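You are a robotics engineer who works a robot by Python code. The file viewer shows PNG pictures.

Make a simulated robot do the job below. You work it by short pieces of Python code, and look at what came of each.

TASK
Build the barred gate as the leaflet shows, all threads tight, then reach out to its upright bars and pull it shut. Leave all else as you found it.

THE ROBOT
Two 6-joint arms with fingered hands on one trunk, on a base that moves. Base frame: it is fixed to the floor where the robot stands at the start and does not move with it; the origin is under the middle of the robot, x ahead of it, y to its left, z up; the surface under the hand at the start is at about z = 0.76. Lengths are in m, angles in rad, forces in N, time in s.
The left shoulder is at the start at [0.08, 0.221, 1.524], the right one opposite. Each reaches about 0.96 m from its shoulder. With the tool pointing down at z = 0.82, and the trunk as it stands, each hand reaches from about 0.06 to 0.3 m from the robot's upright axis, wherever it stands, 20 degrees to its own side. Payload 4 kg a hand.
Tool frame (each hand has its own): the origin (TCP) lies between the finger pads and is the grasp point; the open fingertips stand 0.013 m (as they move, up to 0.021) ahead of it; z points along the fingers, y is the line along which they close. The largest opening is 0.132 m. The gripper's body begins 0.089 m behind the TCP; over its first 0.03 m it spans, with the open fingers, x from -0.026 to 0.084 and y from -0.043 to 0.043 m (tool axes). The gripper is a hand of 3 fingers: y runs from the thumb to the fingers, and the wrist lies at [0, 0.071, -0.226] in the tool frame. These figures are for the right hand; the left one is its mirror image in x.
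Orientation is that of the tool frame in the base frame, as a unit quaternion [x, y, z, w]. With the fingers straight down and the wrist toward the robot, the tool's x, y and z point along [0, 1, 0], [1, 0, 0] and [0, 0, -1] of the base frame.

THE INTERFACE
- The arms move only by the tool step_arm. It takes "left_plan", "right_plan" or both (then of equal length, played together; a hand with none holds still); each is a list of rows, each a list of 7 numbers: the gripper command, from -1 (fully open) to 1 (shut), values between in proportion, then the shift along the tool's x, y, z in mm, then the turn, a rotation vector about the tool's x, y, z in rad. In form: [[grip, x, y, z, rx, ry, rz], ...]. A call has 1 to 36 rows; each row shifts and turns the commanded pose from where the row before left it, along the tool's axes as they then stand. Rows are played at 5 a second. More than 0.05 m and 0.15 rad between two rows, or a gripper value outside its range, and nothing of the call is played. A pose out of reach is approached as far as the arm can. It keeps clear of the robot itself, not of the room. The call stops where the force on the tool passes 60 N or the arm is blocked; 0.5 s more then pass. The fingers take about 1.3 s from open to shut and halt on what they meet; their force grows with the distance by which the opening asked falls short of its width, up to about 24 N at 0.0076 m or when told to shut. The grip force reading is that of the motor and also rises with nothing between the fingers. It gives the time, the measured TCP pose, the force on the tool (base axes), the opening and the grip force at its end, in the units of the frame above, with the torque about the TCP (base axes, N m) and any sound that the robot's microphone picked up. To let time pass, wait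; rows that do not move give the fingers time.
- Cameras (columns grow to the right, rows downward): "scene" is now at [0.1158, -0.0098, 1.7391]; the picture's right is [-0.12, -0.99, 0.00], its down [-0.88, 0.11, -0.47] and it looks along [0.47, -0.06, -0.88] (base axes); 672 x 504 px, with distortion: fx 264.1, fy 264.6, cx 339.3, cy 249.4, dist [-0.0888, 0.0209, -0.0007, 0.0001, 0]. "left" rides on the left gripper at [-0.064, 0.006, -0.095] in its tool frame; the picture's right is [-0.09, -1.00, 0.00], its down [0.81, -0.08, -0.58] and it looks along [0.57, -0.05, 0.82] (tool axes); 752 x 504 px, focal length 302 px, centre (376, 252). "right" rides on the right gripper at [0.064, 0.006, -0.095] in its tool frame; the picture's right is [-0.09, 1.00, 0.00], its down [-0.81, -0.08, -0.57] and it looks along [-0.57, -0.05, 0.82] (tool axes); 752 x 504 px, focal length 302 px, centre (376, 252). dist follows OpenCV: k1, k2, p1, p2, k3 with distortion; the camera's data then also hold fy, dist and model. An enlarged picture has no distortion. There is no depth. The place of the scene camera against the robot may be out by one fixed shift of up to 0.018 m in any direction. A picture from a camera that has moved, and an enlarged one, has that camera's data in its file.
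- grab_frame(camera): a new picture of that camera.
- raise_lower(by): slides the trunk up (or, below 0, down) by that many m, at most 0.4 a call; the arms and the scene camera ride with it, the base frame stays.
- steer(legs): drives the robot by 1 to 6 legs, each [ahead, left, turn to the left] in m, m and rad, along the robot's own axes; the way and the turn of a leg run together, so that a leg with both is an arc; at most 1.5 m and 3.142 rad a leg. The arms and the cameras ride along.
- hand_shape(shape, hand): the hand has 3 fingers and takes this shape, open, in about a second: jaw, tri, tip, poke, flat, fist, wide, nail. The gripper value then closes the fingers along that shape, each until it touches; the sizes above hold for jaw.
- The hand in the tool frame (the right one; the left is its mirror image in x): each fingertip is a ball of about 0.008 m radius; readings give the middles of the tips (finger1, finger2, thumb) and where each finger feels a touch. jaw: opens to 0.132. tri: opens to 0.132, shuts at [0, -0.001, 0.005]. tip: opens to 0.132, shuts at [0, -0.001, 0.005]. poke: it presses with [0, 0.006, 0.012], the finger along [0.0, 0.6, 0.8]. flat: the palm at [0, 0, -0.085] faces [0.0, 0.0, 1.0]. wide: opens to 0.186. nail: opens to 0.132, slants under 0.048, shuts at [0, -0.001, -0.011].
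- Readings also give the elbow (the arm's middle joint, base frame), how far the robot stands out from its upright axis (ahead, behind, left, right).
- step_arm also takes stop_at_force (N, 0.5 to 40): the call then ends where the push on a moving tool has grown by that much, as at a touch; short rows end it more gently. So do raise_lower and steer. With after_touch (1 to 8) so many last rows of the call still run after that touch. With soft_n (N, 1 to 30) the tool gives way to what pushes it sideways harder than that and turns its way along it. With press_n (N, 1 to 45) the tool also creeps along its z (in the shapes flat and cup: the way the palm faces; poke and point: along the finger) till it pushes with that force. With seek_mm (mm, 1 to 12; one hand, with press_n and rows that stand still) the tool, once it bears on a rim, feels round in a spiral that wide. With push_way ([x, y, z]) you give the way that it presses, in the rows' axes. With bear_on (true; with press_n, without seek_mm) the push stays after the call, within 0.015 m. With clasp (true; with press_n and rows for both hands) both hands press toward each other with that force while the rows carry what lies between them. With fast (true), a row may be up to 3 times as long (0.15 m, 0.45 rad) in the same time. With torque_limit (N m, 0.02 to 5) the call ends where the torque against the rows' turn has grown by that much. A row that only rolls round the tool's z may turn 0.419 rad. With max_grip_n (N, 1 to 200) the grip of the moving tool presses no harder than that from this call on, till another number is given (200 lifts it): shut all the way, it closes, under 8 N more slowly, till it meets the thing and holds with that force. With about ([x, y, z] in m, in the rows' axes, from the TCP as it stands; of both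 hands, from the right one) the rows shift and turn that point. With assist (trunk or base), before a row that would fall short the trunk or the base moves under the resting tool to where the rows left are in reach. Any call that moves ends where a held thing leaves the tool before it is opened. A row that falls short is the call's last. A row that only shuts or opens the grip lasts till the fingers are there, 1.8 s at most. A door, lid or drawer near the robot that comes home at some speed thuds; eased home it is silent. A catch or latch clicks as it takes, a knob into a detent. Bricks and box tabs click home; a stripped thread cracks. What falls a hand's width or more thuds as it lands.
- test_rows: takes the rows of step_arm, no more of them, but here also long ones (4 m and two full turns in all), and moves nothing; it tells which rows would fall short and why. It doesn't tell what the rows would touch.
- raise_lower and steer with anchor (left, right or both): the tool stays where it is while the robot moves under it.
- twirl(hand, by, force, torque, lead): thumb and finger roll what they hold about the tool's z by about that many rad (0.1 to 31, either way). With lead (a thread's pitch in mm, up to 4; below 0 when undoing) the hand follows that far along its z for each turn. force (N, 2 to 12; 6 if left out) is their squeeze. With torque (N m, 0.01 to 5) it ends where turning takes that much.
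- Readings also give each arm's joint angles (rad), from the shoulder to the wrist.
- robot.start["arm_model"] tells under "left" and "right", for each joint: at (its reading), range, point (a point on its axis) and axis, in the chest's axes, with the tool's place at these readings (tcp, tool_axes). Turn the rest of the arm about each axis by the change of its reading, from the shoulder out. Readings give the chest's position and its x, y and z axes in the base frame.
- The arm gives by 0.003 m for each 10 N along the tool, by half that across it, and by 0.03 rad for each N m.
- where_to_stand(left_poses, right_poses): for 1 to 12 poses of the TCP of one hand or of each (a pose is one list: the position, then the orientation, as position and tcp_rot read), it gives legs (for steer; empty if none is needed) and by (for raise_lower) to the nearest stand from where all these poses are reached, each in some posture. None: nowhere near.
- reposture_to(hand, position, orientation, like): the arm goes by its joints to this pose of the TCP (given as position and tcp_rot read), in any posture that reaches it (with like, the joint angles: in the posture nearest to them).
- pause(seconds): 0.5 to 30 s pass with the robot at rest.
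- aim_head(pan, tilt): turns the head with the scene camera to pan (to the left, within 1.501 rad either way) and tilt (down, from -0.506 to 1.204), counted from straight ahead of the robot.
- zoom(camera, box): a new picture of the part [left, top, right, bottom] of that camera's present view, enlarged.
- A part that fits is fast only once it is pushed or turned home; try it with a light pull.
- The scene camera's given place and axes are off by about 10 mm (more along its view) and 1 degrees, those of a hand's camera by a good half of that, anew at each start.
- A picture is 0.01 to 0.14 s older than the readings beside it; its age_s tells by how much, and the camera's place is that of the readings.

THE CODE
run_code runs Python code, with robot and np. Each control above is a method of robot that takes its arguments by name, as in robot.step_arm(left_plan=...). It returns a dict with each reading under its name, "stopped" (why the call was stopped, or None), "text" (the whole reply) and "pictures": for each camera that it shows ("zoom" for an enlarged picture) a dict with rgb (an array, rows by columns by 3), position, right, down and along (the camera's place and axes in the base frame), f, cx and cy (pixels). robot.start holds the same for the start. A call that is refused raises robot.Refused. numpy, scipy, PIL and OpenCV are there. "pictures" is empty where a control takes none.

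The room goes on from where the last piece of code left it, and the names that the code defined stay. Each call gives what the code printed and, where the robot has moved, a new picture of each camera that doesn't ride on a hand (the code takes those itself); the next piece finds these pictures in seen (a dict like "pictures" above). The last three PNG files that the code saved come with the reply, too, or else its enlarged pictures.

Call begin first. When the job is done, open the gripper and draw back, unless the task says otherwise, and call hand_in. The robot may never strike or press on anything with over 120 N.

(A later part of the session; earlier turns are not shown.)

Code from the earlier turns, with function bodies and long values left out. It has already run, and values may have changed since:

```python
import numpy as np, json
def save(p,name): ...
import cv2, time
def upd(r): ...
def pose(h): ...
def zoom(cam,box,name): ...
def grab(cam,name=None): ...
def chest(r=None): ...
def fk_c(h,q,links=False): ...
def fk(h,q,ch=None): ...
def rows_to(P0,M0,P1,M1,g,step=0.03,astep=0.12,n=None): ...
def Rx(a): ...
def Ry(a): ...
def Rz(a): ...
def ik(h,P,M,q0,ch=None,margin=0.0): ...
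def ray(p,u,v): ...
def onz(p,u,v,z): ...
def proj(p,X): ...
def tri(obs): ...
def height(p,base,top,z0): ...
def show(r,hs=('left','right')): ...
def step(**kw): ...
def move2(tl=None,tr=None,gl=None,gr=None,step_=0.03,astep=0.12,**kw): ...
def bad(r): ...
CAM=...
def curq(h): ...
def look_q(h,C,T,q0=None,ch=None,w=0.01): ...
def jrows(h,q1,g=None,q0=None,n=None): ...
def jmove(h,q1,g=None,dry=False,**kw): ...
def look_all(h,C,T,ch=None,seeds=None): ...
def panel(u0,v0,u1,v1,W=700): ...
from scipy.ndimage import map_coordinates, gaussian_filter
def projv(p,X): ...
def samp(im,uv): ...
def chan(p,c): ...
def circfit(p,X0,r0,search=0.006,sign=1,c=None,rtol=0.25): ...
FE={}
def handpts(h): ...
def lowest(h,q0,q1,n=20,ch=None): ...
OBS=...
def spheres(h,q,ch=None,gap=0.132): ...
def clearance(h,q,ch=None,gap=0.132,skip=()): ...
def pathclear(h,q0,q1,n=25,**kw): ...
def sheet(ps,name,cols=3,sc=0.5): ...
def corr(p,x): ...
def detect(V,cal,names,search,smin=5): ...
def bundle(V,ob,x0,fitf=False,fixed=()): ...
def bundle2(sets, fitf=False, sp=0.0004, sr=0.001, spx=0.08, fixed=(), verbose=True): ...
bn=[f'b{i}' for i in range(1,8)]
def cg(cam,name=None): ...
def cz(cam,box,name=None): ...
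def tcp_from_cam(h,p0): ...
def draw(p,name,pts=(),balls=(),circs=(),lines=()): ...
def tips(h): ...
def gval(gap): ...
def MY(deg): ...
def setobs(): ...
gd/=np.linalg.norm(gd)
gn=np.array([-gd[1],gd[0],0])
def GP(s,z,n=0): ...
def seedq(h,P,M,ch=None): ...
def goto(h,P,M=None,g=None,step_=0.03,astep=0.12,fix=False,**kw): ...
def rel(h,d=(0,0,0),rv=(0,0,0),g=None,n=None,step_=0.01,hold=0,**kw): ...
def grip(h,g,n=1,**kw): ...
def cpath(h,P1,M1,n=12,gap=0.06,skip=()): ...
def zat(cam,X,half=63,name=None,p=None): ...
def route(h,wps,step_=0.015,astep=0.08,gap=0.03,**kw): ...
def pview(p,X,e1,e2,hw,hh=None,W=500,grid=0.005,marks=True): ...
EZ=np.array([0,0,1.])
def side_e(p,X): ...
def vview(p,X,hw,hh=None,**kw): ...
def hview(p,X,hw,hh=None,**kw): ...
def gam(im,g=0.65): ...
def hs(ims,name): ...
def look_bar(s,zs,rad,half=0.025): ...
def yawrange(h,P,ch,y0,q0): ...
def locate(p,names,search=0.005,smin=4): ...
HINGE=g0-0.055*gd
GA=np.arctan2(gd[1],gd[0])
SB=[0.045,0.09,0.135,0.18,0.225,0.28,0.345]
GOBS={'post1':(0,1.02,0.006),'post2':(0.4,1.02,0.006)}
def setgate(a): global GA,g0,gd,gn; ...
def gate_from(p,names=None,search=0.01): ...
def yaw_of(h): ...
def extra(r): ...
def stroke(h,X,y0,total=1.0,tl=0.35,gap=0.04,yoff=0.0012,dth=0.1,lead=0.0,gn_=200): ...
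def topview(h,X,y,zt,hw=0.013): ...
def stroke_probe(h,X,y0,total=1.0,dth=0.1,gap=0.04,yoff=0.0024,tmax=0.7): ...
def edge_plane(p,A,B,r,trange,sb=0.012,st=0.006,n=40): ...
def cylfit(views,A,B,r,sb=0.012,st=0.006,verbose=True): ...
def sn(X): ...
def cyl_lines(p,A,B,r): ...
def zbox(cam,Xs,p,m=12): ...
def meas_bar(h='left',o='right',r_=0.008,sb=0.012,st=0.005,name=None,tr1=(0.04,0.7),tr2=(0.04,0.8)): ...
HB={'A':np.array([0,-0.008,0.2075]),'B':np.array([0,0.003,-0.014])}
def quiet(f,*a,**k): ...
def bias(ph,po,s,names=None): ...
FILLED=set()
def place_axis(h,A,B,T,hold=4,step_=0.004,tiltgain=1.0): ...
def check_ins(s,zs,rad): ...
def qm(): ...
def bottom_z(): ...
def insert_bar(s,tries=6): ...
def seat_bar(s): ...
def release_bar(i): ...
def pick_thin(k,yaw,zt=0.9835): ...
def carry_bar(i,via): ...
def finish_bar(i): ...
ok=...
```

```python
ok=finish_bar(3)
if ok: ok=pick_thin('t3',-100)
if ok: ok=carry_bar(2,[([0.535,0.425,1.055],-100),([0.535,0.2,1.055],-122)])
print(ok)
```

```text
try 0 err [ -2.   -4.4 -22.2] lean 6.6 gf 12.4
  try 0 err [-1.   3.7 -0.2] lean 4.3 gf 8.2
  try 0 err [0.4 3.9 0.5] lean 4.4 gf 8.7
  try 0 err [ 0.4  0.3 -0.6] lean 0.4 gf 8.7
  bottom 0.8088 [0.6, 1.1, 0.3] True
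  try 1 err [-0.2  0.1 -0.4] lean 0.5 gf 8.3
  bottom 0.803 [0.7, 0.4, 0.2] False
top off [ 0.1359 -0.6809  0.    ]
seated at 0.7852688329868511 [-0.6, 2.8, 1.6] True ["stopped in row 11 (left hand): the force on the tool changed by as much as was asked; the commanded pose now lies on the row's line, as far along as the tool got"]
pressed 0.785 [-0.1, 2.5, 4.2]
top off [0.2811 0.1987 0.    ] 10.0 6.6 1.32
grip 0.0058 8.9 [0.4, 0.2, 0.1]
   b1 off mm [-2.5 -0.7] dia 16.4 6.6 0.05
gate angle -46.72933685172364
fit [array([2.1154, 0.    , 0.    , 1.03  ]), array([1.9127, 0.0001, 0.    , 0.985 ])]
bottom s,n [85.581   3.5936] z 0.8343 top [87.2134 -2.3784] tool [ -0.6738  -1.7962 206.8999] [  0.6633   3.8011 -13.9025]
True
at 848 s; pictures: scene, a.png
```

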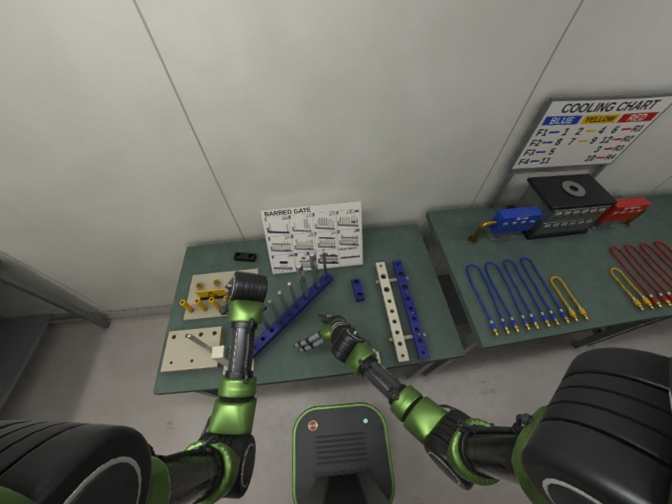

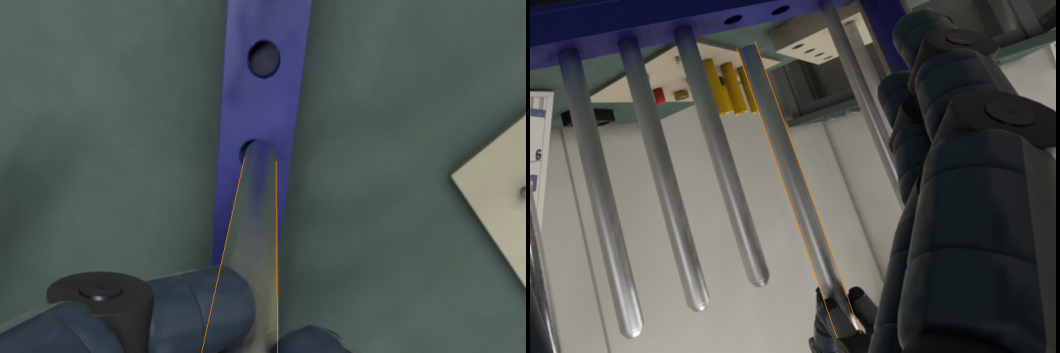

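```python
setgate(np.radians(-45.55))
ok=finish_bar(2)
def rail_bias(p,s0,s1,zt=0.8097,hw=0.02):
    ns=np.arange(-hw-0.008,hw+0.008,0.0001); ss=np.linspace(s0,s1,12)
    Xs=np.array([GP(s,zt) for s in ss])[:,None,:]+ns[None,:,None]*gn
    pr=samp(chan(p,(0,-1,1)),projv(p,Xs)).mean(0); g=np.gradient(gaussian_filter(pr,3)); a=ns[g.argmax()]; b=ns[g.argmin()]
    return (a+b)/2,b-a
if ok: ok=pick_thin('t4',-100)
if ok:
    r=route('left',[([0.49,0.26,1.06],-108),([0.50,0.15,1.06],-120),(GP(0.05,1.055,0.045),-124),(GP(0.048,1.04,0.0),-124)],gap=0.01)
    HB['A'][:2]=[-0.002,-0.002]; HB['B'][:2]=[0,0.002]
    A,B,ph,po=meas_bar(sb=0.014,st=0.004,name='a.png'); print(rail_bias(ph,0.012,0.03)); save(ph,'b.png')
```

```text
try 0 err [  1.6  -5.4 -22.1] lean 6.4 gf 11.5
  try 0 err [3.  3.3 0.2] lean 3.8 gf 12.2
  try 0 err [ 0.  -0.6 -0.4] lean 3.9 gf 12.0
  bottom 0.8028 [-0.7, -0.5, -0.5] False
top off [-3.1059 -2.7865  0.    ]
seated at 0.7847412524630072 [-0.8, 1.4, 1.5] True ["stopped in row 12 (left hand): the force on the tool changed by as much as was asked; the commanded pose now lies on the row's line, as far along as the tool got"]
pressed 0.7844 [-0.4, 2.7, 2.5]
top off [ 0.7382 -0.6435  0.    ] 10.1 6.4 1.13
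grip 0.0063 8.5 [0.2, 0.5, -0.2]
fit [array([ 1.6483, -0.0001,  0.0001,  1.015 ]), array([2.023, 0.   , 0.   , 1.   ])]
bottom s,n [45.2546  4.5886] z 0.8318 top [47.4962 -2.1022] tool [ -3.0973  -3.6963 207.0159] [ -2.1849   1.9092 -13.7944]
(np.float64(-0.001050000000000162), np.float64(0.04069999999999976))
at 879 s; pictures: scene, a.png, b.png
```

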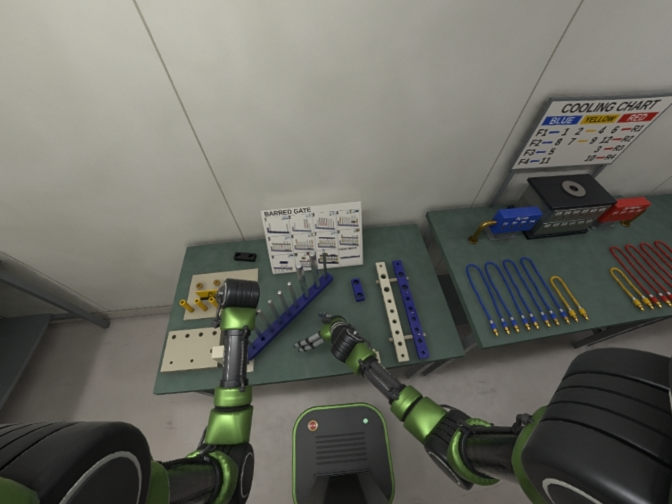

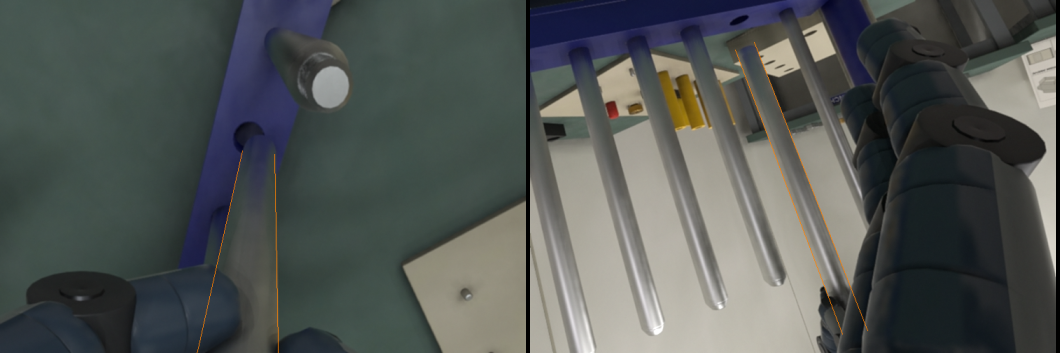

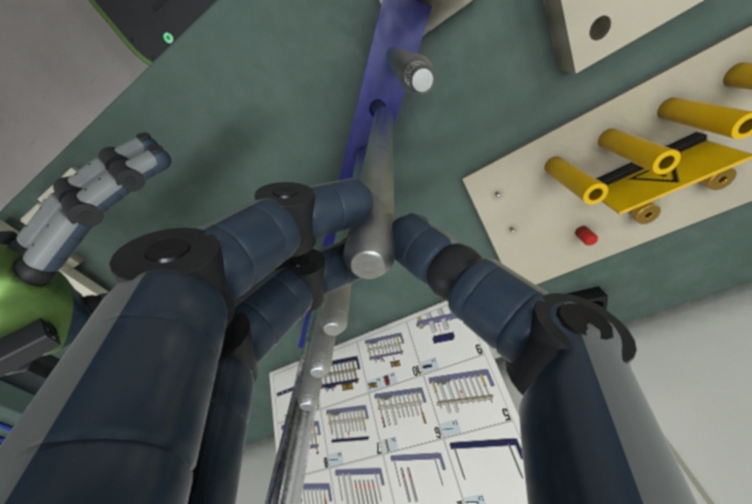

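```python
def rail_edge(p,s0,s1,zt=0.8097):
    ns=np.arange(-0.027,-0.013,0.0001); ss=np.linspace(s0,s1,12)
    Xs=np.array([GP(s,zt) for s in ss])[:,None,:]+ns[None,:,None]*gn
    pr=samp(chan(p,(0,-1,1)),projv(p,Xs)).mean(0); g=np.gradient(gaussian_filter(pr,3)); return ns[g.argmax()]+0.020
bias0=bias
def bias(ph,po,s,names=None):
    oo=quiet(locate,po,['b1'],0.005); e=side_e(po,GP(s,0.81)); do=(oo['b1']-FE['b1'][0])@e if oo else 0
    return np.r_[np.linalg.solve(np.array([gn[:2],e[:2]]),np.array([rail_edge(ph,0.02,0.06),do])),0]
print(rail_edge(ph,0.02,0.06),bias(ph,po,0.045))
ok=finish_bar(1); print(ok)
pr=cg('right'); hs([gam(pview(pr,GP(0.17,0.93),gd,EZ,0.2,0.14,W=900,grid=0.02))],'a.png')
```

```text
-0.0014000000000000332 [-0.0005 -0.0015  0.    ]
  try 0 err [ -4.   -4.5 -19.6] lean 7.1 gf 11.9
  try 0 err [ 1.6 -1.7 -0.6] lean 3.3 gf 8.7
  try 0 err [4.3 6.  1.6] lean 8.3 gf 8.5
  try 0 err [ 1.2  1.7 -0.8] lean 1.8 gf 8.1
  bottom 0.8023 [-0.2, -0.8, -1.0] False
top off [ 0.0717 -2.6147  0.    ]
seated at 0.7842547583770711 [-2.8, 4.5, 1.6] True ["stopped in row 12 (left hand): the force on the tool changed by as much as was asked; the commanded pose now lies on the row's line, as far along as the tool got"]
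pressed 0.784 [-3.2, 4.2, 4.5]
True
at 893 s; pictures: scene, a.png
```

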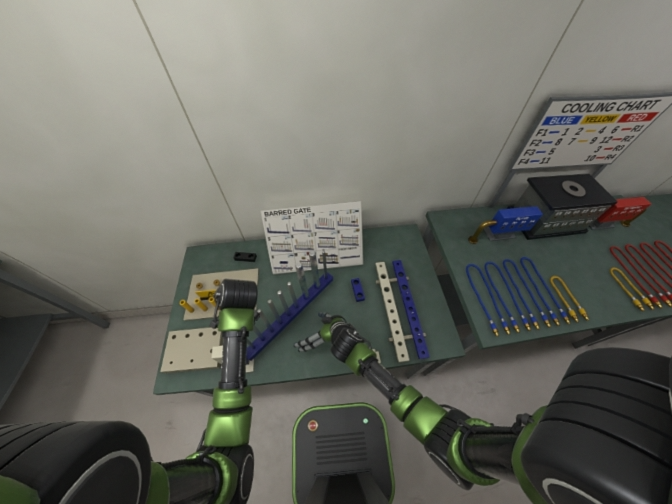

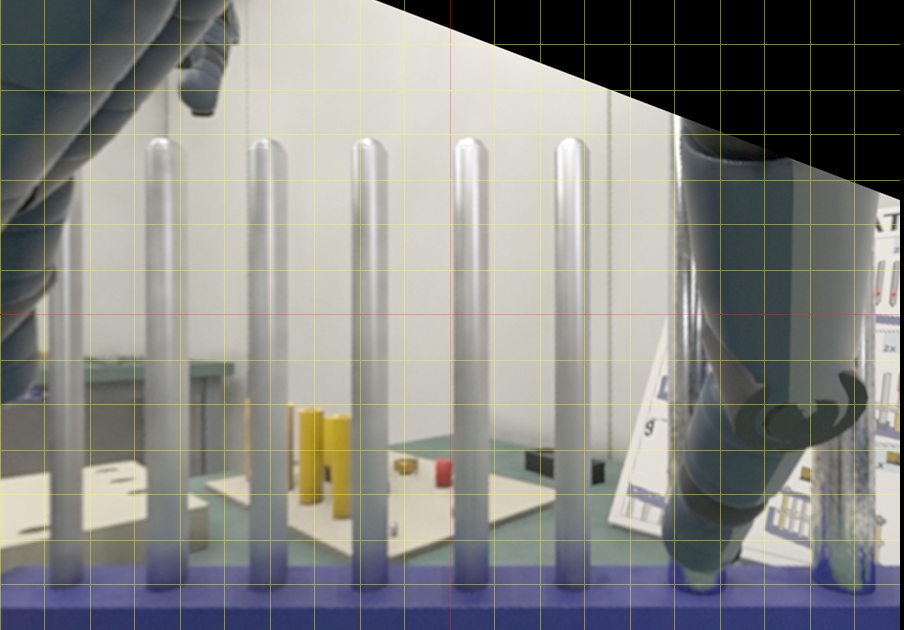

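```python
bias=bias0
OBS['hinge']=([0.372,0.20,0.76],[0.372,0.20,0.875],0.03); OBS['barrel']=([HINGE[0],HINGE[1],0.76],[HINGE[0],HINGE[1],0.885],0.022)
def MSIDE(az,tilt,h='right'):
    a=np.radians(az);t=np.radians(tilt); z=np.array([np.cos(a)*np.cos(t),np.sin(a)*np.cos(t),-np.sin(t)])
    x=np.array([np.cos(a)*np.sin(t),np.sin(a)*np.sin(t),np.cos(t)])*(1 if h=='right' else -1)
    return np.array([x,np.cross(z,x),z]).T
def seedq(h,P,M,ch=None,seeds=None):
    out=[]
    for s in (seeds or [])+[curq(h),[0,0.3,0,1.6,0.5,-1.4,2.0],[0,0.3,0,1.6,-0.5,-1.4,-2.0],[0,0.1,0,1.6,1.2,-1.2,0.0]]:
        q,e=ik(h,np.array(P,float),M,s,ch); out.append((e,q))
        if e<1e-4: break
    e,q=min(out,key=lambda x:x[0]); return q,e
def chs(dx=0,dy=0,dz=0):
    cp,cR=chest(); return (cp+[dx,dy,dz],cR)
def rep(h,P,M,ch=None,gap=0.035,skip=(),seeds=None,tag=''):
    q,e=seedq(h,P,M,ch,seeds); c=clearance(h,q,ch,gap,skip); print('  ',tag,h,np.round(P,3),np.round(q,2),round(e,4),round(c[0],3),c[1:]); return q
SD=[[0,0.1,0,1.4,1.4,-1.4,0.0]]
for dz in [-0.1,-0.16,-0.22]:
    ch=chs(dz=dz); print(dz)
    for s,az in [(0.4,55),(0.0,44.5)]:
        for zz in [1.0,0.875]: rep('right',GP(s,zz),MSIDE(az,15),ch,skip=('post1','post2'),seeds=SD)
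    rep('right',GP(0.3125,0.83),MSIDE(44.5,20),ch,gap=0.1,skip=('rail',),seeds=SD)
    rep('left',GP(0.4,1.14),MY(-160),ch); rep('left',GP(0.4,1.06),MY(-160),ch,skip=('post2',)); rep('left',GP(0,1.14),MY(-135),ch);rep('left',[0.603,0.224,0.84],MY(-130),ch)
```

```text
-0.1
    right [ 0.69  -0.182  1.   ] [-0.03  0.54  0.    0.77  1.36 -1.59 -0.1 ] 0.0 0.006 ('B7', 2)
    right [ 0.69  -0.182  0.875] [-0.05  0.68  0.    0.21  1.37 -1.41 -0.48] 0.0452 -0.001 ('B7', 2)
    right [0.41  0.103 1.   ] [-0.95  0.03  0.    1.49  1.26 -0.56  0.41] 0.0 0.001 ('B1', 1)
    right [0.41  0.103 0.875] [-0.95  0.18  0.    0.92  1.96 -0.58 -0.4 ] 0.0 -0.009 ('barrel', 5)
    right [ 0.629 -0.12   0.83 ] [-0.22  0.57  0.    0.21  1.58 -1.16 -0.51] 0.0155 -0.002 ('B7', 0)
    left [ 0.69  -0.182  1.14 ] [-0.4   0.73  0.    1.36 -0.45 -1.54 -2.51] 0.0 0.06 ('B7', 1)
    left [ 0.69  -0.182  1.06 ] [-0.4   0.65  0.    1.25 -0.46 -1.37 -2.43] 0.0 0.015 ('B7', 1)
    left [0.41  0.103 1.14 ] [ 0.1   0.04  0.    2.47 -0.44 -1.9  -2.74] 0.0 0.102 ('post1', 2)
    left [0.603 0.224 0.84 ] [ 0.29  0.36  0.    1.08 -0.47 -0.88 -2.37] 0.0 0.024 ('post1', 24)
-0.16
    right [ 0.69  -0.182  1.   ] [-0.03  0.48  0.    1.05  1.37 -1.64  0.12] 0.0 0.006 ('B7', 2)
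    right [ 0.69  -0.182  0.875] [-0.03  0.74  0.    0.21  1.37 -1.49 -0.45] 0.0113 0.002 ('B7', 2)
    right [0.41  0.103 1.   ] [-0.95  0.02  0.    1.68  1.02 -0.63  0.7 ] 0.0 0.001 ('B1', 1)
    right [0.41  0.103 0.875] [-0.95  0.08  0.    1.24  1.6  -0.53  0.02] 0.0 -0.009 ('barrel', 5)
    right [ 0.629 -0.12   0.83 ] [-0.22  0.36  0.    0.77  1.44 -1.21 -0.15] 0.0 0.002 ('B7', 1)
    left [ 0.69  -0.182  1.14 ] [-0.4   0.8   0.    1.4  -0.45 -1.65 -2.56] 0.0 0.06 ('B7', 1)
    left [ 0.69  -0.182  1.06 ] [-0.4   0.7   0.    1.34 -0.45 -1.5  -2.49] 0.0 0.015 ('B7', 1)
    left [0.41  0.103 1.14 ] [ 0.1   0.15  0.    2.53 -0.48 -2.01 -2.82] 0.0198 0.087 ('post1', 1)
    left [0.603 0.224 0.84 ] [ 0.29  0.33  0.    1.29 -0.42 -1.06 -2.47] 0.0 -0.002 ('post1', 24)
-0.22
    right [ 0.69  -0.182  1.   ] [-0.03  0.46  0.    1.25  1.38 -1.67  0.3 ] 0.0 0.006 ('B7', 2)
    right [ 0.69  -0.182  0.875] [-0.03  0.55  0.    0.74  1.36 -1.59 -0.12] 0.0 0.006 ('B7', 2)
    right [0.41  0.103 1.   ] [-0.95  0.04  0.    1.84  0.85 -0.73  0.92] 0.0 0.001 ('B1', 1)
    right [0.41  0.103 0.875] [-0.95  0.04  0.    1.47  1.29 -0.55  0.39] 0.0 -0.009 ('barrel', 5)
    right [ 0.629 -0.12   0.83 ] [-0.22  0.26  0.    1.11  1.36 -1.25  0.1 ] 0.0 0.002 ('B7', 1)
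    left [ 0.69  -0.182  1.14 ] [-0.4   0.9   0.    1.42 -0.46 -1.75 -2.61] 0.0 0.06 ('B7', 1)
    left [ 0.69  -0.182  1.06 ] [-0.4   0.78  0.    1.39 -0.45 -1.61 -2.54] 0.0 0.015 ('B7', 1)
    left [0.41  0.103 1.14 ] [ 0.08  0.21  0.    2.57 -0.53 -2.01 -2.87] 0.0607 0.055 ('post1', 1)
    left [0.603 0.224 0.84 ] [ 0.29  0.34  0.    1.46 -0.38 -1.21 -2.54] 0.0 -0.023 ('post1', 24)
at 893 s; pictures: none, as the robot has not moved
```

```python
r=rel('left',[0,0,0.04],step_=0.02)
for az,tl,P in [(65,0,GP(0.07,1.0,-0.16)),(70,-10,GP(0.07,1.0,-0.16)),(70,-20,GP(0.07,1.02,-0.16))]:
    M=MSIDE(az,tl); q=rep('right',P,M,gap=0.132,seeds=SD); print(pathclear('right',curq('right'),q), P+M@CAM['right']['p'], M@CAM['right']['a'])
print(curq('right'))
for q,P,M in look_all('right',GP(0.13,1.06,-0.25),GP(0.02,1.02),seeds=[curq('right'),SD[0]]): print('  ',q,P,M[:,2],M[:,1],pathclear('right',curq('right'),q))
```

```text
right [ 0.345 -0.059  1.   ] [-0.49 -0.12  0.    1.15  1.69 -1.38 -0.55] 0.0 0.111 ('B3', 1)
(np.float64(0.03804274450866396), 'table') [ 0.3121 -0.1489  1.0637] [ 0.3     0.7633 -0.5721]
    right [ 0.345 -0.059  1.   ] [-0.46  0.03  0.    0.83  1.74 -1.58 -0.82] 0.0 0.072 ('stop', 19)
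(np.float64(0.008875841815911722), 'table') [ 0.3167 -0.1604  1.0462] [ 0.262   0.8682 -0.4213]
    right [ 0.345 -0.059  1.02 ] [-0.48  0.14  0.    0.61  1.83 -1.7  -1.05] 0.0 0.058 ('stop', 19)
(np.float64(-0.0043271645093122535), 'table') [ 0.3145 -0.1664  1.0473] [ 0.2824  0.9241 -0.2576]
[-0.641 -0.129  0.     1.395 -0.555 -0.546 -1.206]
   [-1.175  -0.2063  0.      1.2956 -2.6102 -1.1212 -0.6249] [ 0.3673 -0.0597  1.0457] [ 0.8268  0.5312 -0.185 ] [-0.1137 -0.1643 -0.9798] (np.float64(0.08024564293142777), 'table')
   [-1.2162 -0.2603  0.      1.5171 -2.1738 -0.9618 -0.7015] [ 0.3679 -0.0601  1.0446] [ 0.7512  0.5281 -0.3959] [-0.46   -0.0112 -0.8878] (np.float64(0.09383564789430468), 'B4', 2)
   [-1.1735 -0.289   0.      1.7035 -1.6991 -0.8363 -0.849 ] [ 0.3681 -0.0604  1.0433] [ 0.607   0.5592 -0.5646] [-0.7392  0.1364 -0.6596] (np.float64(0.08953524804212329), 'B4', 2)
   [-1.0604 -0.2898  0.      1.8368 -1.153  -0.7709 -1.084 ] [ 0.3677 -0.0605  1.042 ] [ 0.4162  0.6196 -0.6655] [-0.9086  0.2562 -0.3297] (np.float64(0.08631446943694918), 'B4', 2)
   [-0.9026 -0.2604  0.      1.8997 -0.5827 -0.8128 -1.3484] [ 0.3669 -0.0603  1.0409] [ 0.2078  0.7002 -0.683 ] [-0.9426  0.3299  0.0514] (np.float64(0.08633840256080921), 'B4', 2)
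   [-0.7345 -0.2053  0.      1.8823 -0.1027 -0.9541 -1.5183] [ 0.3658 -0.06    1.0401] [ 0.0136  0.7887 -0.6147] [-0.8359  0.3463  0.4258] (np.float64(0.09243907412549432), 'B4', 2)
   [-0.5865 -0.1367  0.      1.7874  0.2658 -1.1274 -1.5683] [ 0.3646 -0.0595  1.0399] [-0.1369  0.8716 -0.4708] [-0.6048  0.3029  0.7365] (np.float64(0.10133692905638836), 'B6', 2)
   [-0.4742 -0.0666  0.      1.6292  0.5666 -1.2817 -1.5451] [ 0.3634 -0.059   1.0402] [-0.2208  0.9362 -0.2733] [-0.2844  0.2062  0.9363] (np.float64(0.10133692905638836), 'B6', 2)
   [-0.4011 -0.0014  0.      1.4256  0.8355 -1.4028 -1.4895] [ 0.3624 -0.0585  1.0409] [-0.2252  0.9729 -0.0523] [0.0764 0.0711 0.9945] (np.float64(0.07981278323319907), 'table')
   [-0.3667  0.0575  0.      1.1942  1.0942 -1.4968 -1.4225] [ 0.3618 -0.058   1.0421] [-0.1496  0.9759  0.1587] [ 0.4227 -0.0819  0.9025] (np.float64(0.05121001471940512), 'table')
   [-0.3716  0.1097  0.      0.9522  1.3588 -1.5756 -1.3497] [ 0.3616 -0.0578  1.0434] [-0.0054  0.9449  0.3274] [ 0.7019 -0.2296  0.6742] (np.float64(0.02589054615155706), 'table')
   [-0.4201  0.1513  0.      0.7248  1.6461 -1.6491 -1.2622] [ 0.3619 -0.0577  1.0447] [0.1854 0.8844 0.4282] [ 0.8714 -0.3494  0.3444] (np.float64(0.007399474906345627), 'table')
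   [-0.5195  0.1601  0.      0.5776  1.9794 -1.7079 -1.1249] [ 0.3627 -0.0578  1.0458] [0.3938 0.8039 0.4458] [ 0.9053 -0.4231 -0.0367] (np.float64(-0.0008069381583801771), 'table')
   [-0.6734  0.0921  0.      0.6232  2.3786 -1.6804 -0.9057] [ 0.3638 -0.0582  1.0465] [0.588  0.7154 0.3774] [ 0.7986 -0.4395 -0.4111] (np.float64(0.008153686883318745), 'table')
at 894 s; pictures: scene
```

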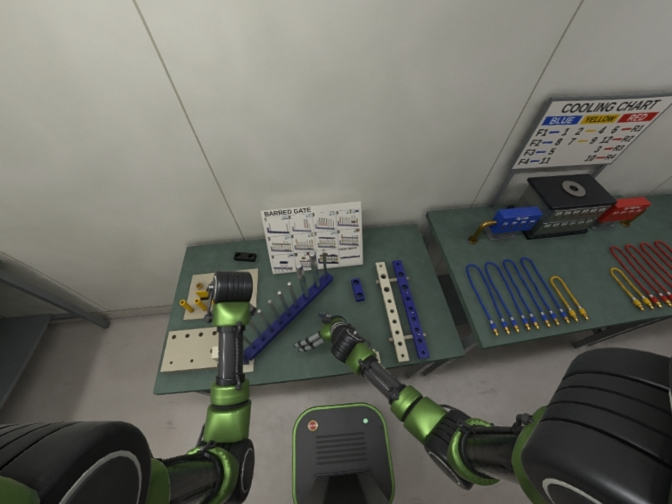

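```python
def armarm(ql=None,qr=None,ch=None):
    A=spheres('left',curq('left') if ql is None else ql,ch,0.06); B=spheres('right',curq('right') if qr is None else qr,ch,0.132)
    XA=np.array([a[0] for a in A]);XB=np.array([a[0] for a in B]); d=np.linalg.norm(XA[:,None]-XB[None],axis=2)-np.array([a[1] for a in A])[:,None]-np.array([a[1] for a in B])[None]
    return round(d.min(),3),np.unravel_index(d.argmin(),d.shape)
QOBS1=np.array([-0.7345,-0.2053,0,1.8823,-0.1027,-0.9541,-1.5183]); print(armarm(qr=QOBS1))
for i in range(4): OBS[f's{i}']=([*FE[f's{i}'][0][:2],0.76],FE[f's{i}'][0]-[0,0,0.008],0.01)
OBS['sign']=([0.655,0.25,0.80],[0.65,0.37,0.80],0.022)
r=route('left',[([0.55,0.2,1.08],-125)],step_=0.03)
r=jmove('right',QOBS1)
r=upd(robot.raise_lower(by=-0.06,anchor='both')); show(r)
X=FE['s0'][0]
r=route('left',[([X[0],X[1],0.98],-130),([X[0],X[1],0.90],-130)],step_=0.02,gap=0.04); show(r,['left'])
p=cg('left'); z=zat('left',X-[0,0,0.03],80,p=p); locate(z,['s0','s1']); save(z,'a.png'); cg('right','b.png');
```

```text
(np.float64(0.091), (np.int64(4), np.int64(1)))
path n 5 min [ 0.3664 -0.1201  0.8957] max [ 0.4326 -0.0603  1.0395]
t 898.7 stopped None
  left [0.552  0.2012 1.0795] F [1.0, -0.8, 1.1] M [0.02, 0.03, 0.01] gap 0.0349 gf 0.1 q [ 0.27  0.24  0.    1.84 -0.43 -1.51 -2.55]
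  right [ 0.3716 -0.0595  1.0386] F [-0.7, -0.4, -0.4] M [-0.01, 0.0, 0.01] gap 0.1315 gf 0.0 q [-0.73 -0.19  0.    2.04 -0.09 -1.13 -1.54]
t 901.7 stopped None
  left [0.6034 0.2254 0.9007] F [0.6, 0.4, 0.0] M [0.0, 0.01, -0.02] gap 0.0349 gf 0.1 q [ 0.3   0.33  0.    1.18 -0.45 -0.95 -2.41]
  >> left joints allow a turn about the tool's z of: [0.349, -1.571]
   s0 off mm [ 0.6 -0.1] dia 13.2 6.6 0.2
at 902 s; pictures: scene, a.png, b.png
```

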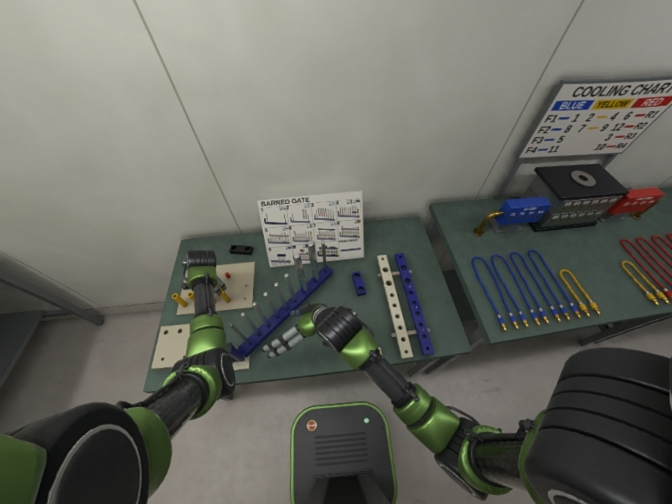

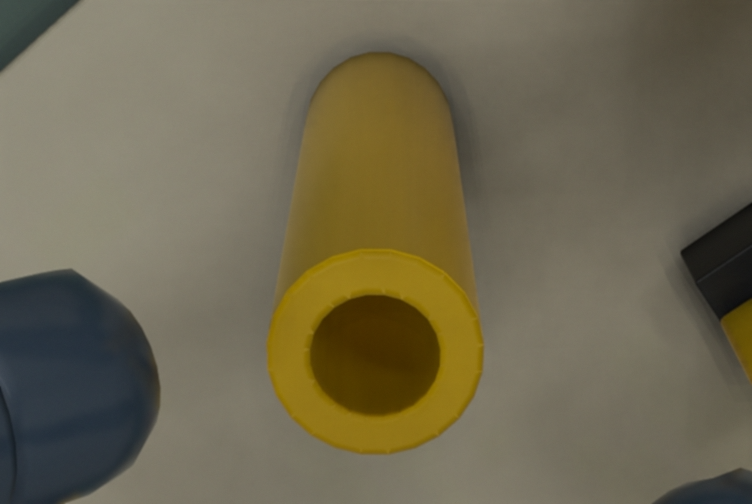

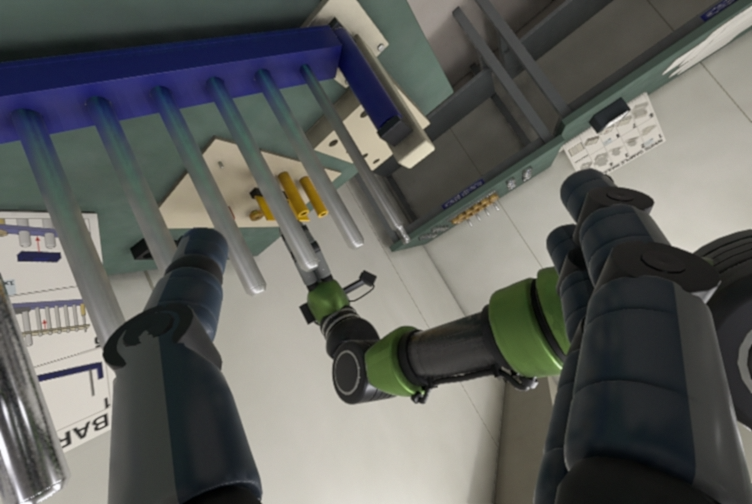

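```python
def pick_sleeve(k,yaw,grip_n=12):
    X=FE[k][0]; M=MY(yaw); p=cg('left'); z=zat('left',X,70,p=p)
    C,r_,s_,e=circfit(z,X,0.0066,0.004,rtol=0.1); print('off',(C-X)*1000,round(r_*2000,1),round(s_,1))
    tgt=C-0.0015*M[:,1]; tgt[2]=0.8527-0.009; del OBS[k]
    print(cpath('left',tgt,M,gap=0.04))
    r=goto('left',tgt+[0,0,0.02],M,g=gval(0.042),step_=0.012); r=goto('left',tgt,M,step_=0.005,stop_at_force=3)
    if bad(r): show(r,['left']); return False
    r=goto('left',tgt,M); r=grip('left',1,max_grip_n=grip_n); r=grip('left',1,n=2); print('grip',r['left_finger_gap'],r['left_grasp_force'],r['left_force'])
    P,M=pose('left'); HB['B']=M.T@(C-P); HB['A']=HB['B']+[0,0,0.088]
    r=rel('left',[0,0,0.02],step_=0.004,stop_at_force=5); r=rel('left',[0,0,0.1],step_=0.015); return not bad(r)
ok=pick_sleeve('s0',-130)
cg('left','a.png')
r=route('left',[([0.55,0.2,1.06],-130)],gap=0.02)
r=upd(robot.raise_lower(by=0.06,anchor='both'))
r=route('left',[([0.5,0.18,1.12],-132),(GP(0.0,1.115,0.0),-135.5)],gap=0.02); show(r)
ph=cg('left'); po=cg('right'); hs([ph['rgb'],po['rgb']],'b.png')
```

```text
off [ 0.5751 -0.0853  0.    ] 13.1 7.1
(np.float64(0.0), (np.float64(0.018377842915897925), 'sign', 2), array([ 0.2952,  0.4101,  0.    ,  0.8913, -0.5325, -0.7631, -2.278 ]))
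grip 0.0136 11.1 [-0.4, -0.5, 0.3]
t 918.4 stopped None
  left [0.4093 0.103  1.1155] F [-0.8, 0.1, -0.2] M [0.04, -0.01, 0.01] gap 0.0133 gf 11.8 q [ 0.11 -0.2   0.    2.28 -0.4  -1.5  -2.58]
  right [ 0.371  -0.06    1.0382] F [-0.9, -0.3, -0.4] M [0.0, -0.01, -0.01] gap 0.1315 gf 0.0 q [-0.73 -0.2   0.    1.88 -0.09 -0.96 -1.52]
  >> left joints allow a turn about the tool's z of: [0.349, -0.873]
at 918 s; pictures: scene, a.png, b.png
```

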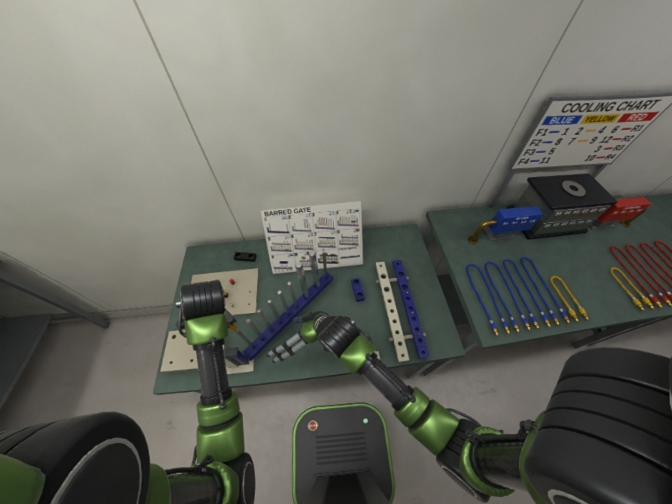

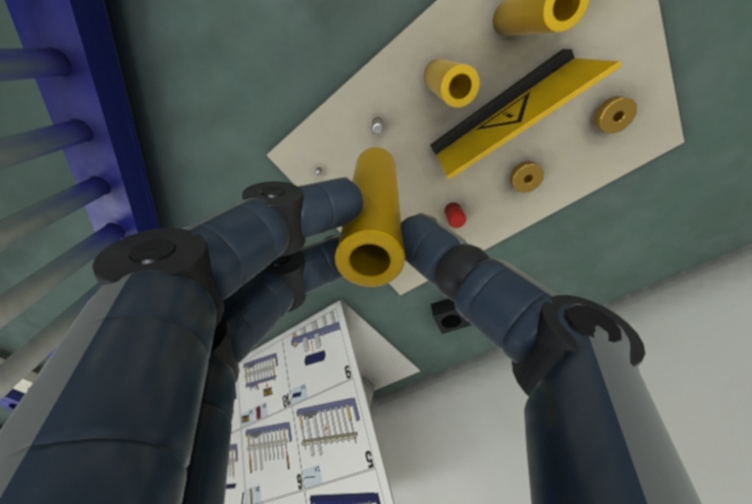

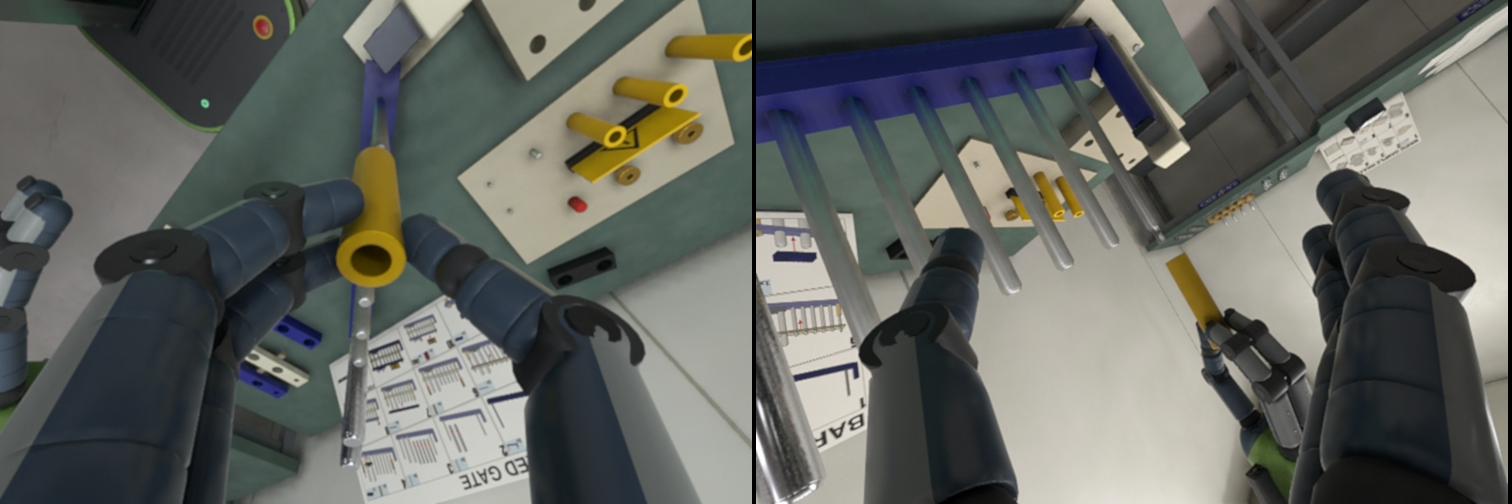

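```python
def look_post(s,zs,rad,hw=0.025,zt=1.02,name='a.png',h='left',o='right'):
    zo=zat(o,GP(s,zt),63); zh=zat(h,GP(s,zt-0.01),63)
    a=gam(vview(zo,GP(s,zt),hw),0.8); 
    e=side_e(zh,GP(s,zt)); b=gam(pview(zh,GP(s,zt),e,EZ,hw,2*hw,W=250),0.8)
    c=gam(hview(zh,GP(s,zs),hw),0.8); cv2.circle(c,(250,250),int(round(rad/hw*250)),(0,255,0),1)
    print('e obs (s,n)',side_e(zo,GP(s,zt))@gd,side_e(zo,GP(s,zt))@gn,'e hold',e@gd,e@gn); hs([a,b,c],name); return zo,zh
zo,zh=look_post(0,1.0365,0.011)
```

```text
e obs (s,n) 0.8709648558384567 0.49134531634513035 e hold 0.08812270703439726 -0.9961096267504546
at 918 s; pictures: a.png
```

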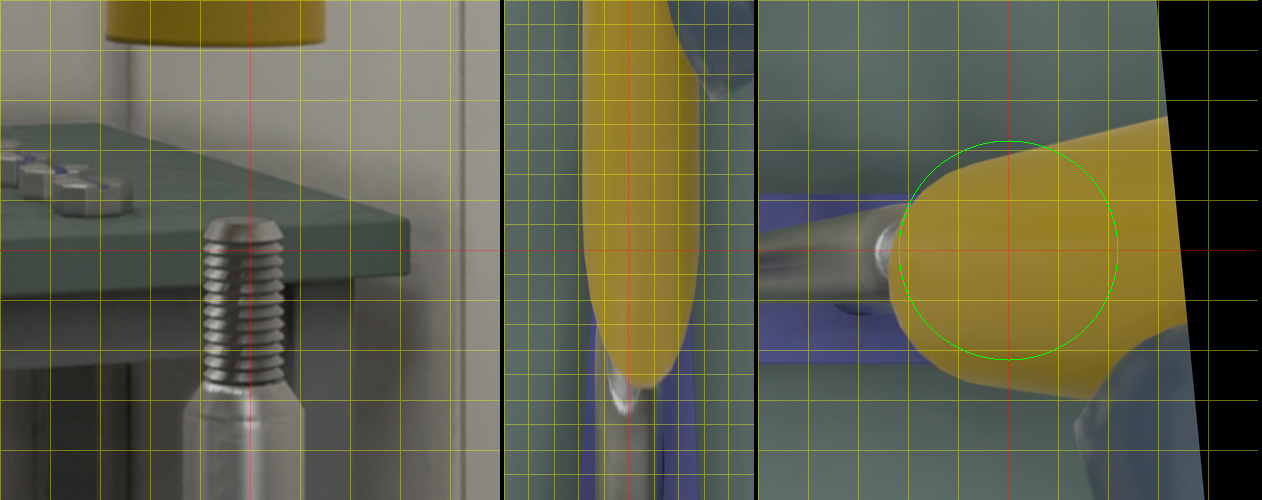

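```python
r=rel('left',0.0012*gd+0.0037*gn+[0,0,-0.014],step_=0.004,hold=3); show(r,['left'])
zo,zh=look_post(0,1.0275,0.011)
```

```text
t 920.2 stopped None
  left [0.4139 0.1046 1.1007] F [-0.3, 0.7, -0.8] M [0.02, -0.03, 0.01] gap 0.0133 gf 12.1 q [ 0.12 -0.21  0.    2.24 -0.4  -1.46 -2.56]
  >> left joints allow a turn about the tool's z of: [0.349, -0.873]
e obs (s,n) 0.8705113906161117 0.4921482691299477 e hold 0.00804453378024006 -0.9999676422146161
at 920 s; pictures: scene, a.png
```

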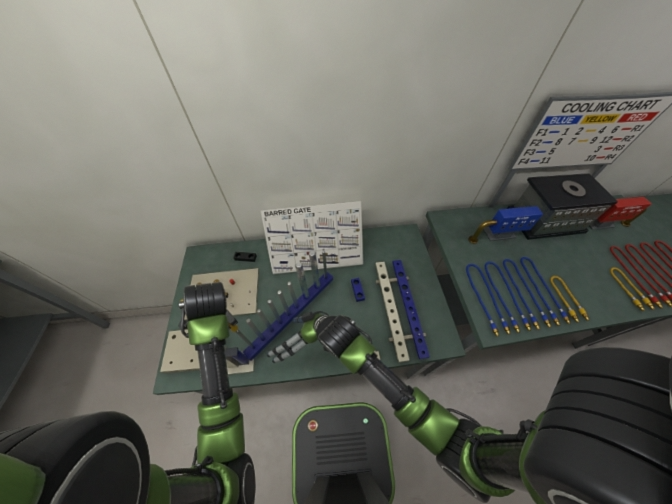

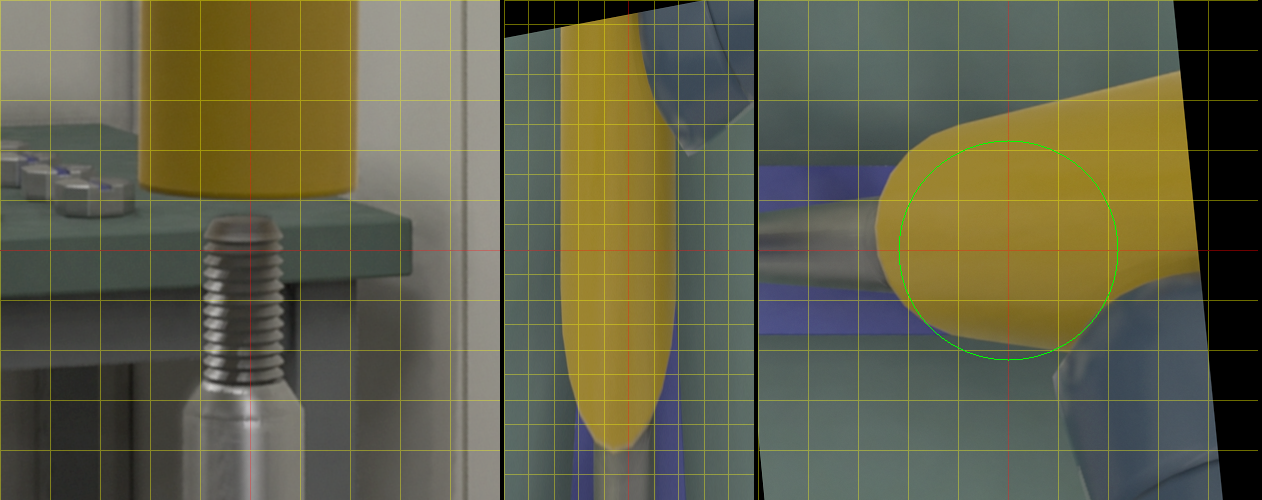

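```python
r=rel('left',-0.0008*gn,n=1)
r=rel('left',[0,0,-0.035],step_=0.002,stop_at_force=3); show(r,['left'])
if not bad(r):
    r=rel('left',[0,0,0.962-pose('left')[0][2]],step_=0.005,stop_at_force=4); show(r,['left'])
P,M=pose('left'); q=curq('left')
for th in [10,20,30]:
  for zz in ([0.962] if th<30 else [0.962,0.93,0.885]):
    M2=M@Ry(np.radians(th)); q,e=ik('left',np.array([P[0],P[1],zz]),M2,q); print(th,zz,M2[:,2]@gd,q,round(e,4),clearance('left',q,gap=0.014,skip=('post1',)),clearance('left',q,gap=0.014,skip=('post1','barrel')),armarm(ql=q))
po=cg('right'); hs([gam(vview(po,GP(0,0.97),0.12,0.18,W=400,grid=0.02)),cg('left')['rgb']],'a.png')
```

```text
t 924.7 stopped None
  left [0.4117 0.1044 1.0676] F [-0.6, 1.2, -0.3] M [0.02, 0.0, -0.04] gap 0.0133 gf 12.2 q [ 0.11 -0.24  0.    2.16 -0.41 -1.36 -2.52]
  >> left joints allow a turn about the tool's z of: [0.349, -1.047]
t 929.5 stopped None
  left [0.412  0.1047 0.9618] F [-1.2, 0.6, 0.7] M [0.01, -0.01, 0.03] gap 0.013 gf 11.9 q [ 0.12 -0.26  0.    1.88 -0.46 -1.08 -2.38]
  >> left joints allow a turn about the tool's z of: [0.349, -1.396]
10 0.962 0.17258715939219754 [ 0.2287 -0.3084  0.      1.9012 -0.2751 -0.9289 -2.4481] 0.0 (np.float64(0.015619233259231365), 'B1', 0) (np.float64(0.015619233259231365), 'B1', 0) (np.float64(0.084), (np.int64(19), np.int64(1)))
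20 0.962 0.34100601608924985 [ 0.3607 -0.3519  0.      1.9044 -0.023  -0.7906 -2.5949] 0.0 (np.float64(0.015492046128809108), 'B1', 0) (np.float64(0.015492046128809108), 'B1', 0) (np.float64(0.096), (np.int64(19), np.int64(1)))
30 0.962 0.4990635775448005 [ 0.5001 -0.3766  0.      1.8734  0.3105 -0.6985 -2.8319] 0.0 (np.float64(0.015722295419498853), 'B1', 0) (np.float64(0.015722295419498853), 'B1', 0) (np.float64(0.109), (np.int64(9), np.int64(1)))
30 0.93 0.4990635775448005 [ 0.5004 -0.3575  0.      1.7644  0.3486 -0.6136 -2.8799] 0.0 (np.float64(0.01572229988993645), 'B1', 0) (np.float64(0.01572229988993645), 'B1', 0) (np.float64(0.1), (np.int64(19), np.int64(1)))
30 0.885 0.4990635775448005 [ 0.5007 -0.3179  0.      1.5969  0.4273 -0.4951 -2.9724] 0.0 (np.float64(0.0151543187046781), 'barrel', 4) (np.float64(0.015722179243389808), 'B1', 0) (np.float64(0.091), (np.int64(26), np.int64(1)))
at 930 s; pictures: scene, a.png
```

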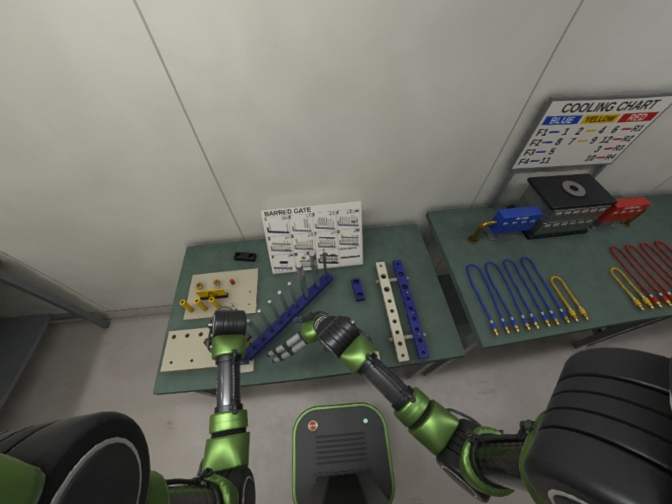

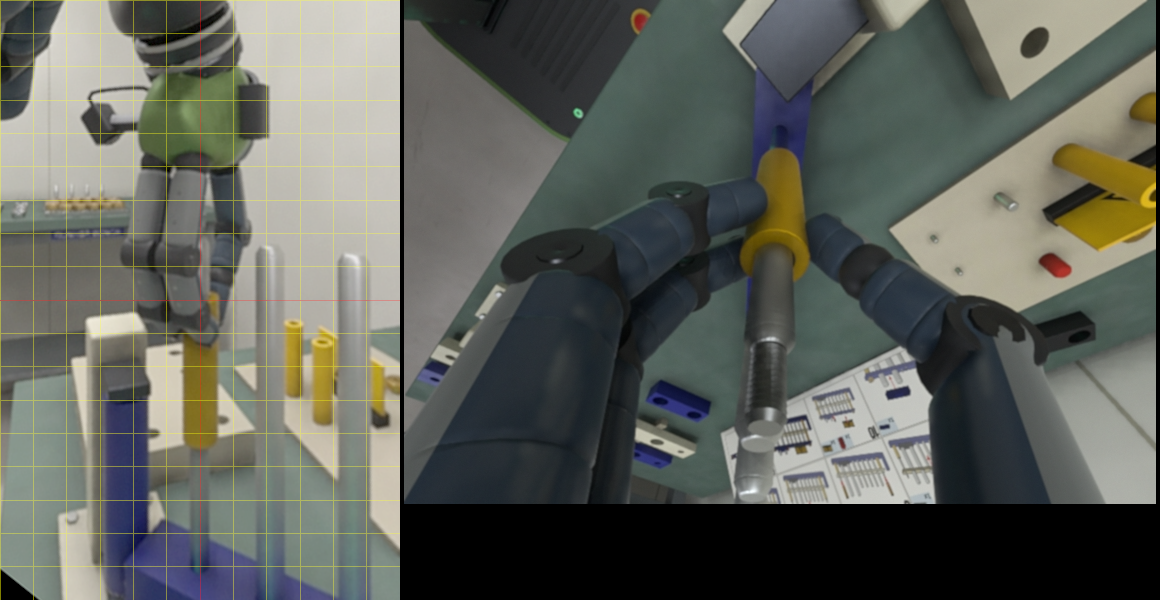

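```python
OBS['hinge']=([0.365,0.19,0.76],[0.365,0.19,0.91],0.026); OBS['barrel']=([HINGE[0],HINGE[1],0.76],[HINGE[0],HINGE[1],0.90],0.022)
r=rel('left',[0,0,-0.021],step_=0.002,stop_at_force=2.5); show(r,['left'])
r=grip('left',gval(0.026),n=4); print(extra(r))
po=cg('right'); i1=gam(vview(po,GP(0,0.93),0.08,0.15,W=300,grid=0.02))
r=rel('left',[0,0,0.13],step_=0.012,stop_at_force=4); show(r,['left'])
po=cg('right'); hs([i1,gam(vview(po,GP(0,0.93),0.08,0.15,W=300,grid=0.02))],'a.png')
```

```text
t 932.1 stopped None
  left [0.4118 0.1052 0.9414] F [-0.3, -0.1, 0.0] M [-0.02, -0.03, -0.01] gap 0.0132 gf 12.2 q [ 0.12 -0.26  0.    1.81 -0.48 -1.02 -2.35]
  >> left joints allow a turn about the tool's z of: [0.349, -1.571]
[]
t 939.4 stopped None
  left [0.4129 0.1048 1.0698] F [1.2, 0.7, -0.1] M [-0.02, 0.03, 0.02] gap 0.0259 gf 0.0 q [ 0.11 -0.24  0.    2.17 -0.41 -1.37 -2.52]
  >> left joints allow a turn about the tool's z of: [0.349, -1.047]
at 939 s; pictures: scene, a.png
```

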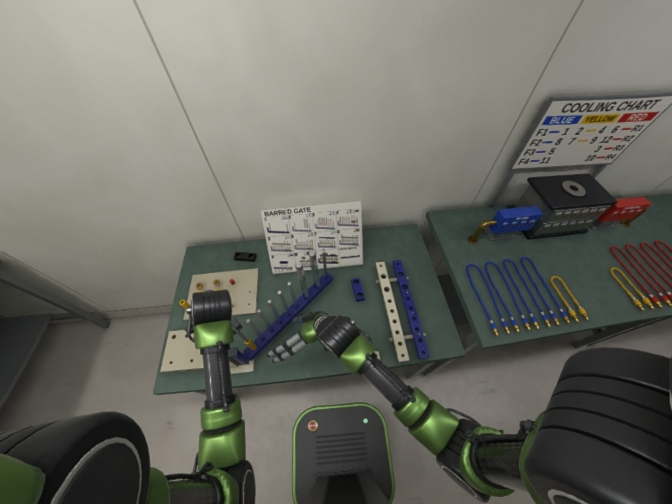

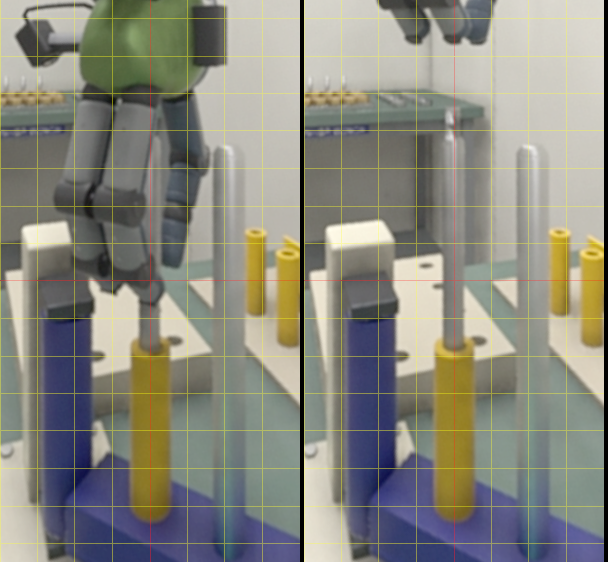

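```python
OBS['sl1']=(GP(0,0.81),GP(0,0.89),0.011)
MS=MSIDE(62,12); Ppre=GP(0.4,1.03)-0.13*MS[:,2]
q=rep('right',Ppre,MS,gap=0.06,seeds=SD); c=pathclear('right',curq('right'),q,gap=0.07); print(c)
r=route('left',[([0.52,0.22,1.08],-125)],step_=0.03)
if c[0]>0.02:
    grip('right',gval(0.07)); r=jmove('right',q); r=goto('right',Ppre,MS); show(r)
    r=upd(robot.raise_lower(by=-0.07,anchor='both'))
    X=FE['s1'][0]
    r=route('left',[([X[0],X[1],0.98],-125),([X[0],X[1],0.90],-125)],step_=0.02,gap=0.04); show(r,['left'])
    print(cpath('left',X-[0,0,0.009],MY(-125),gap=0.042,skip=('s1',)))
    hs([cg('left')['rgb'],cg('right')['rgb']],'a.png')
```

```text
right [ 0.63  -0.295  1.057] [ 0.2   0.56  0.    0.57  1.23 -1.87 -0.39] 0.0 0.117 ('post2', 1)
(np.float64(0.03020800044603691), 'B6', 1)
path n 24 min [ 0.3669 -0.2937  0.9777] max [ 0.6319 -0.0595  1.0563]
t 949.9 stopped None
  left [0.5192 0.2199 1.081 ] F [0.1, -0.4, 0.9] M [0.01, 0.01, -0.02] gap 0.0259 gf 0.0 q [ 0.34  0.13  0.    1.82 -0.4  -1.36 -2.55]
  right [ 0.629  -0.2949  1.0562] F [-0.6, -0.1, 0.8] M [0.0, -0.01, 0.01] gap 0.0692 gf 0.0 q [ 0.21  0.51  0.    0.65  1.24 -1.89 -0.36]
  >> right joints allow a turn about the tool's z of: [0.524, -2.793]
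t 954.9 stopped None
  left [0.5981 0.2848 0.9003] F [1.1, 0.2, 0.1] M [-0.02, 0.02, -0.02] gap 0.0259 gf 0.1 q [ 0.4   0.39  0.    1.14 -0.43 -0.95 -2.44]
  >> left joints allow a turn about the tool's z of: [0.349, -1.396]
(np.float64(0.0), (np.float64(0.02018399104078618), 's2', 2), array([ 0.4001,  0.4623,  0.    ,  0.8453, -0.5183, -0.759 , -2.3032]))
at 955 s; pictures: scene, a.png
```

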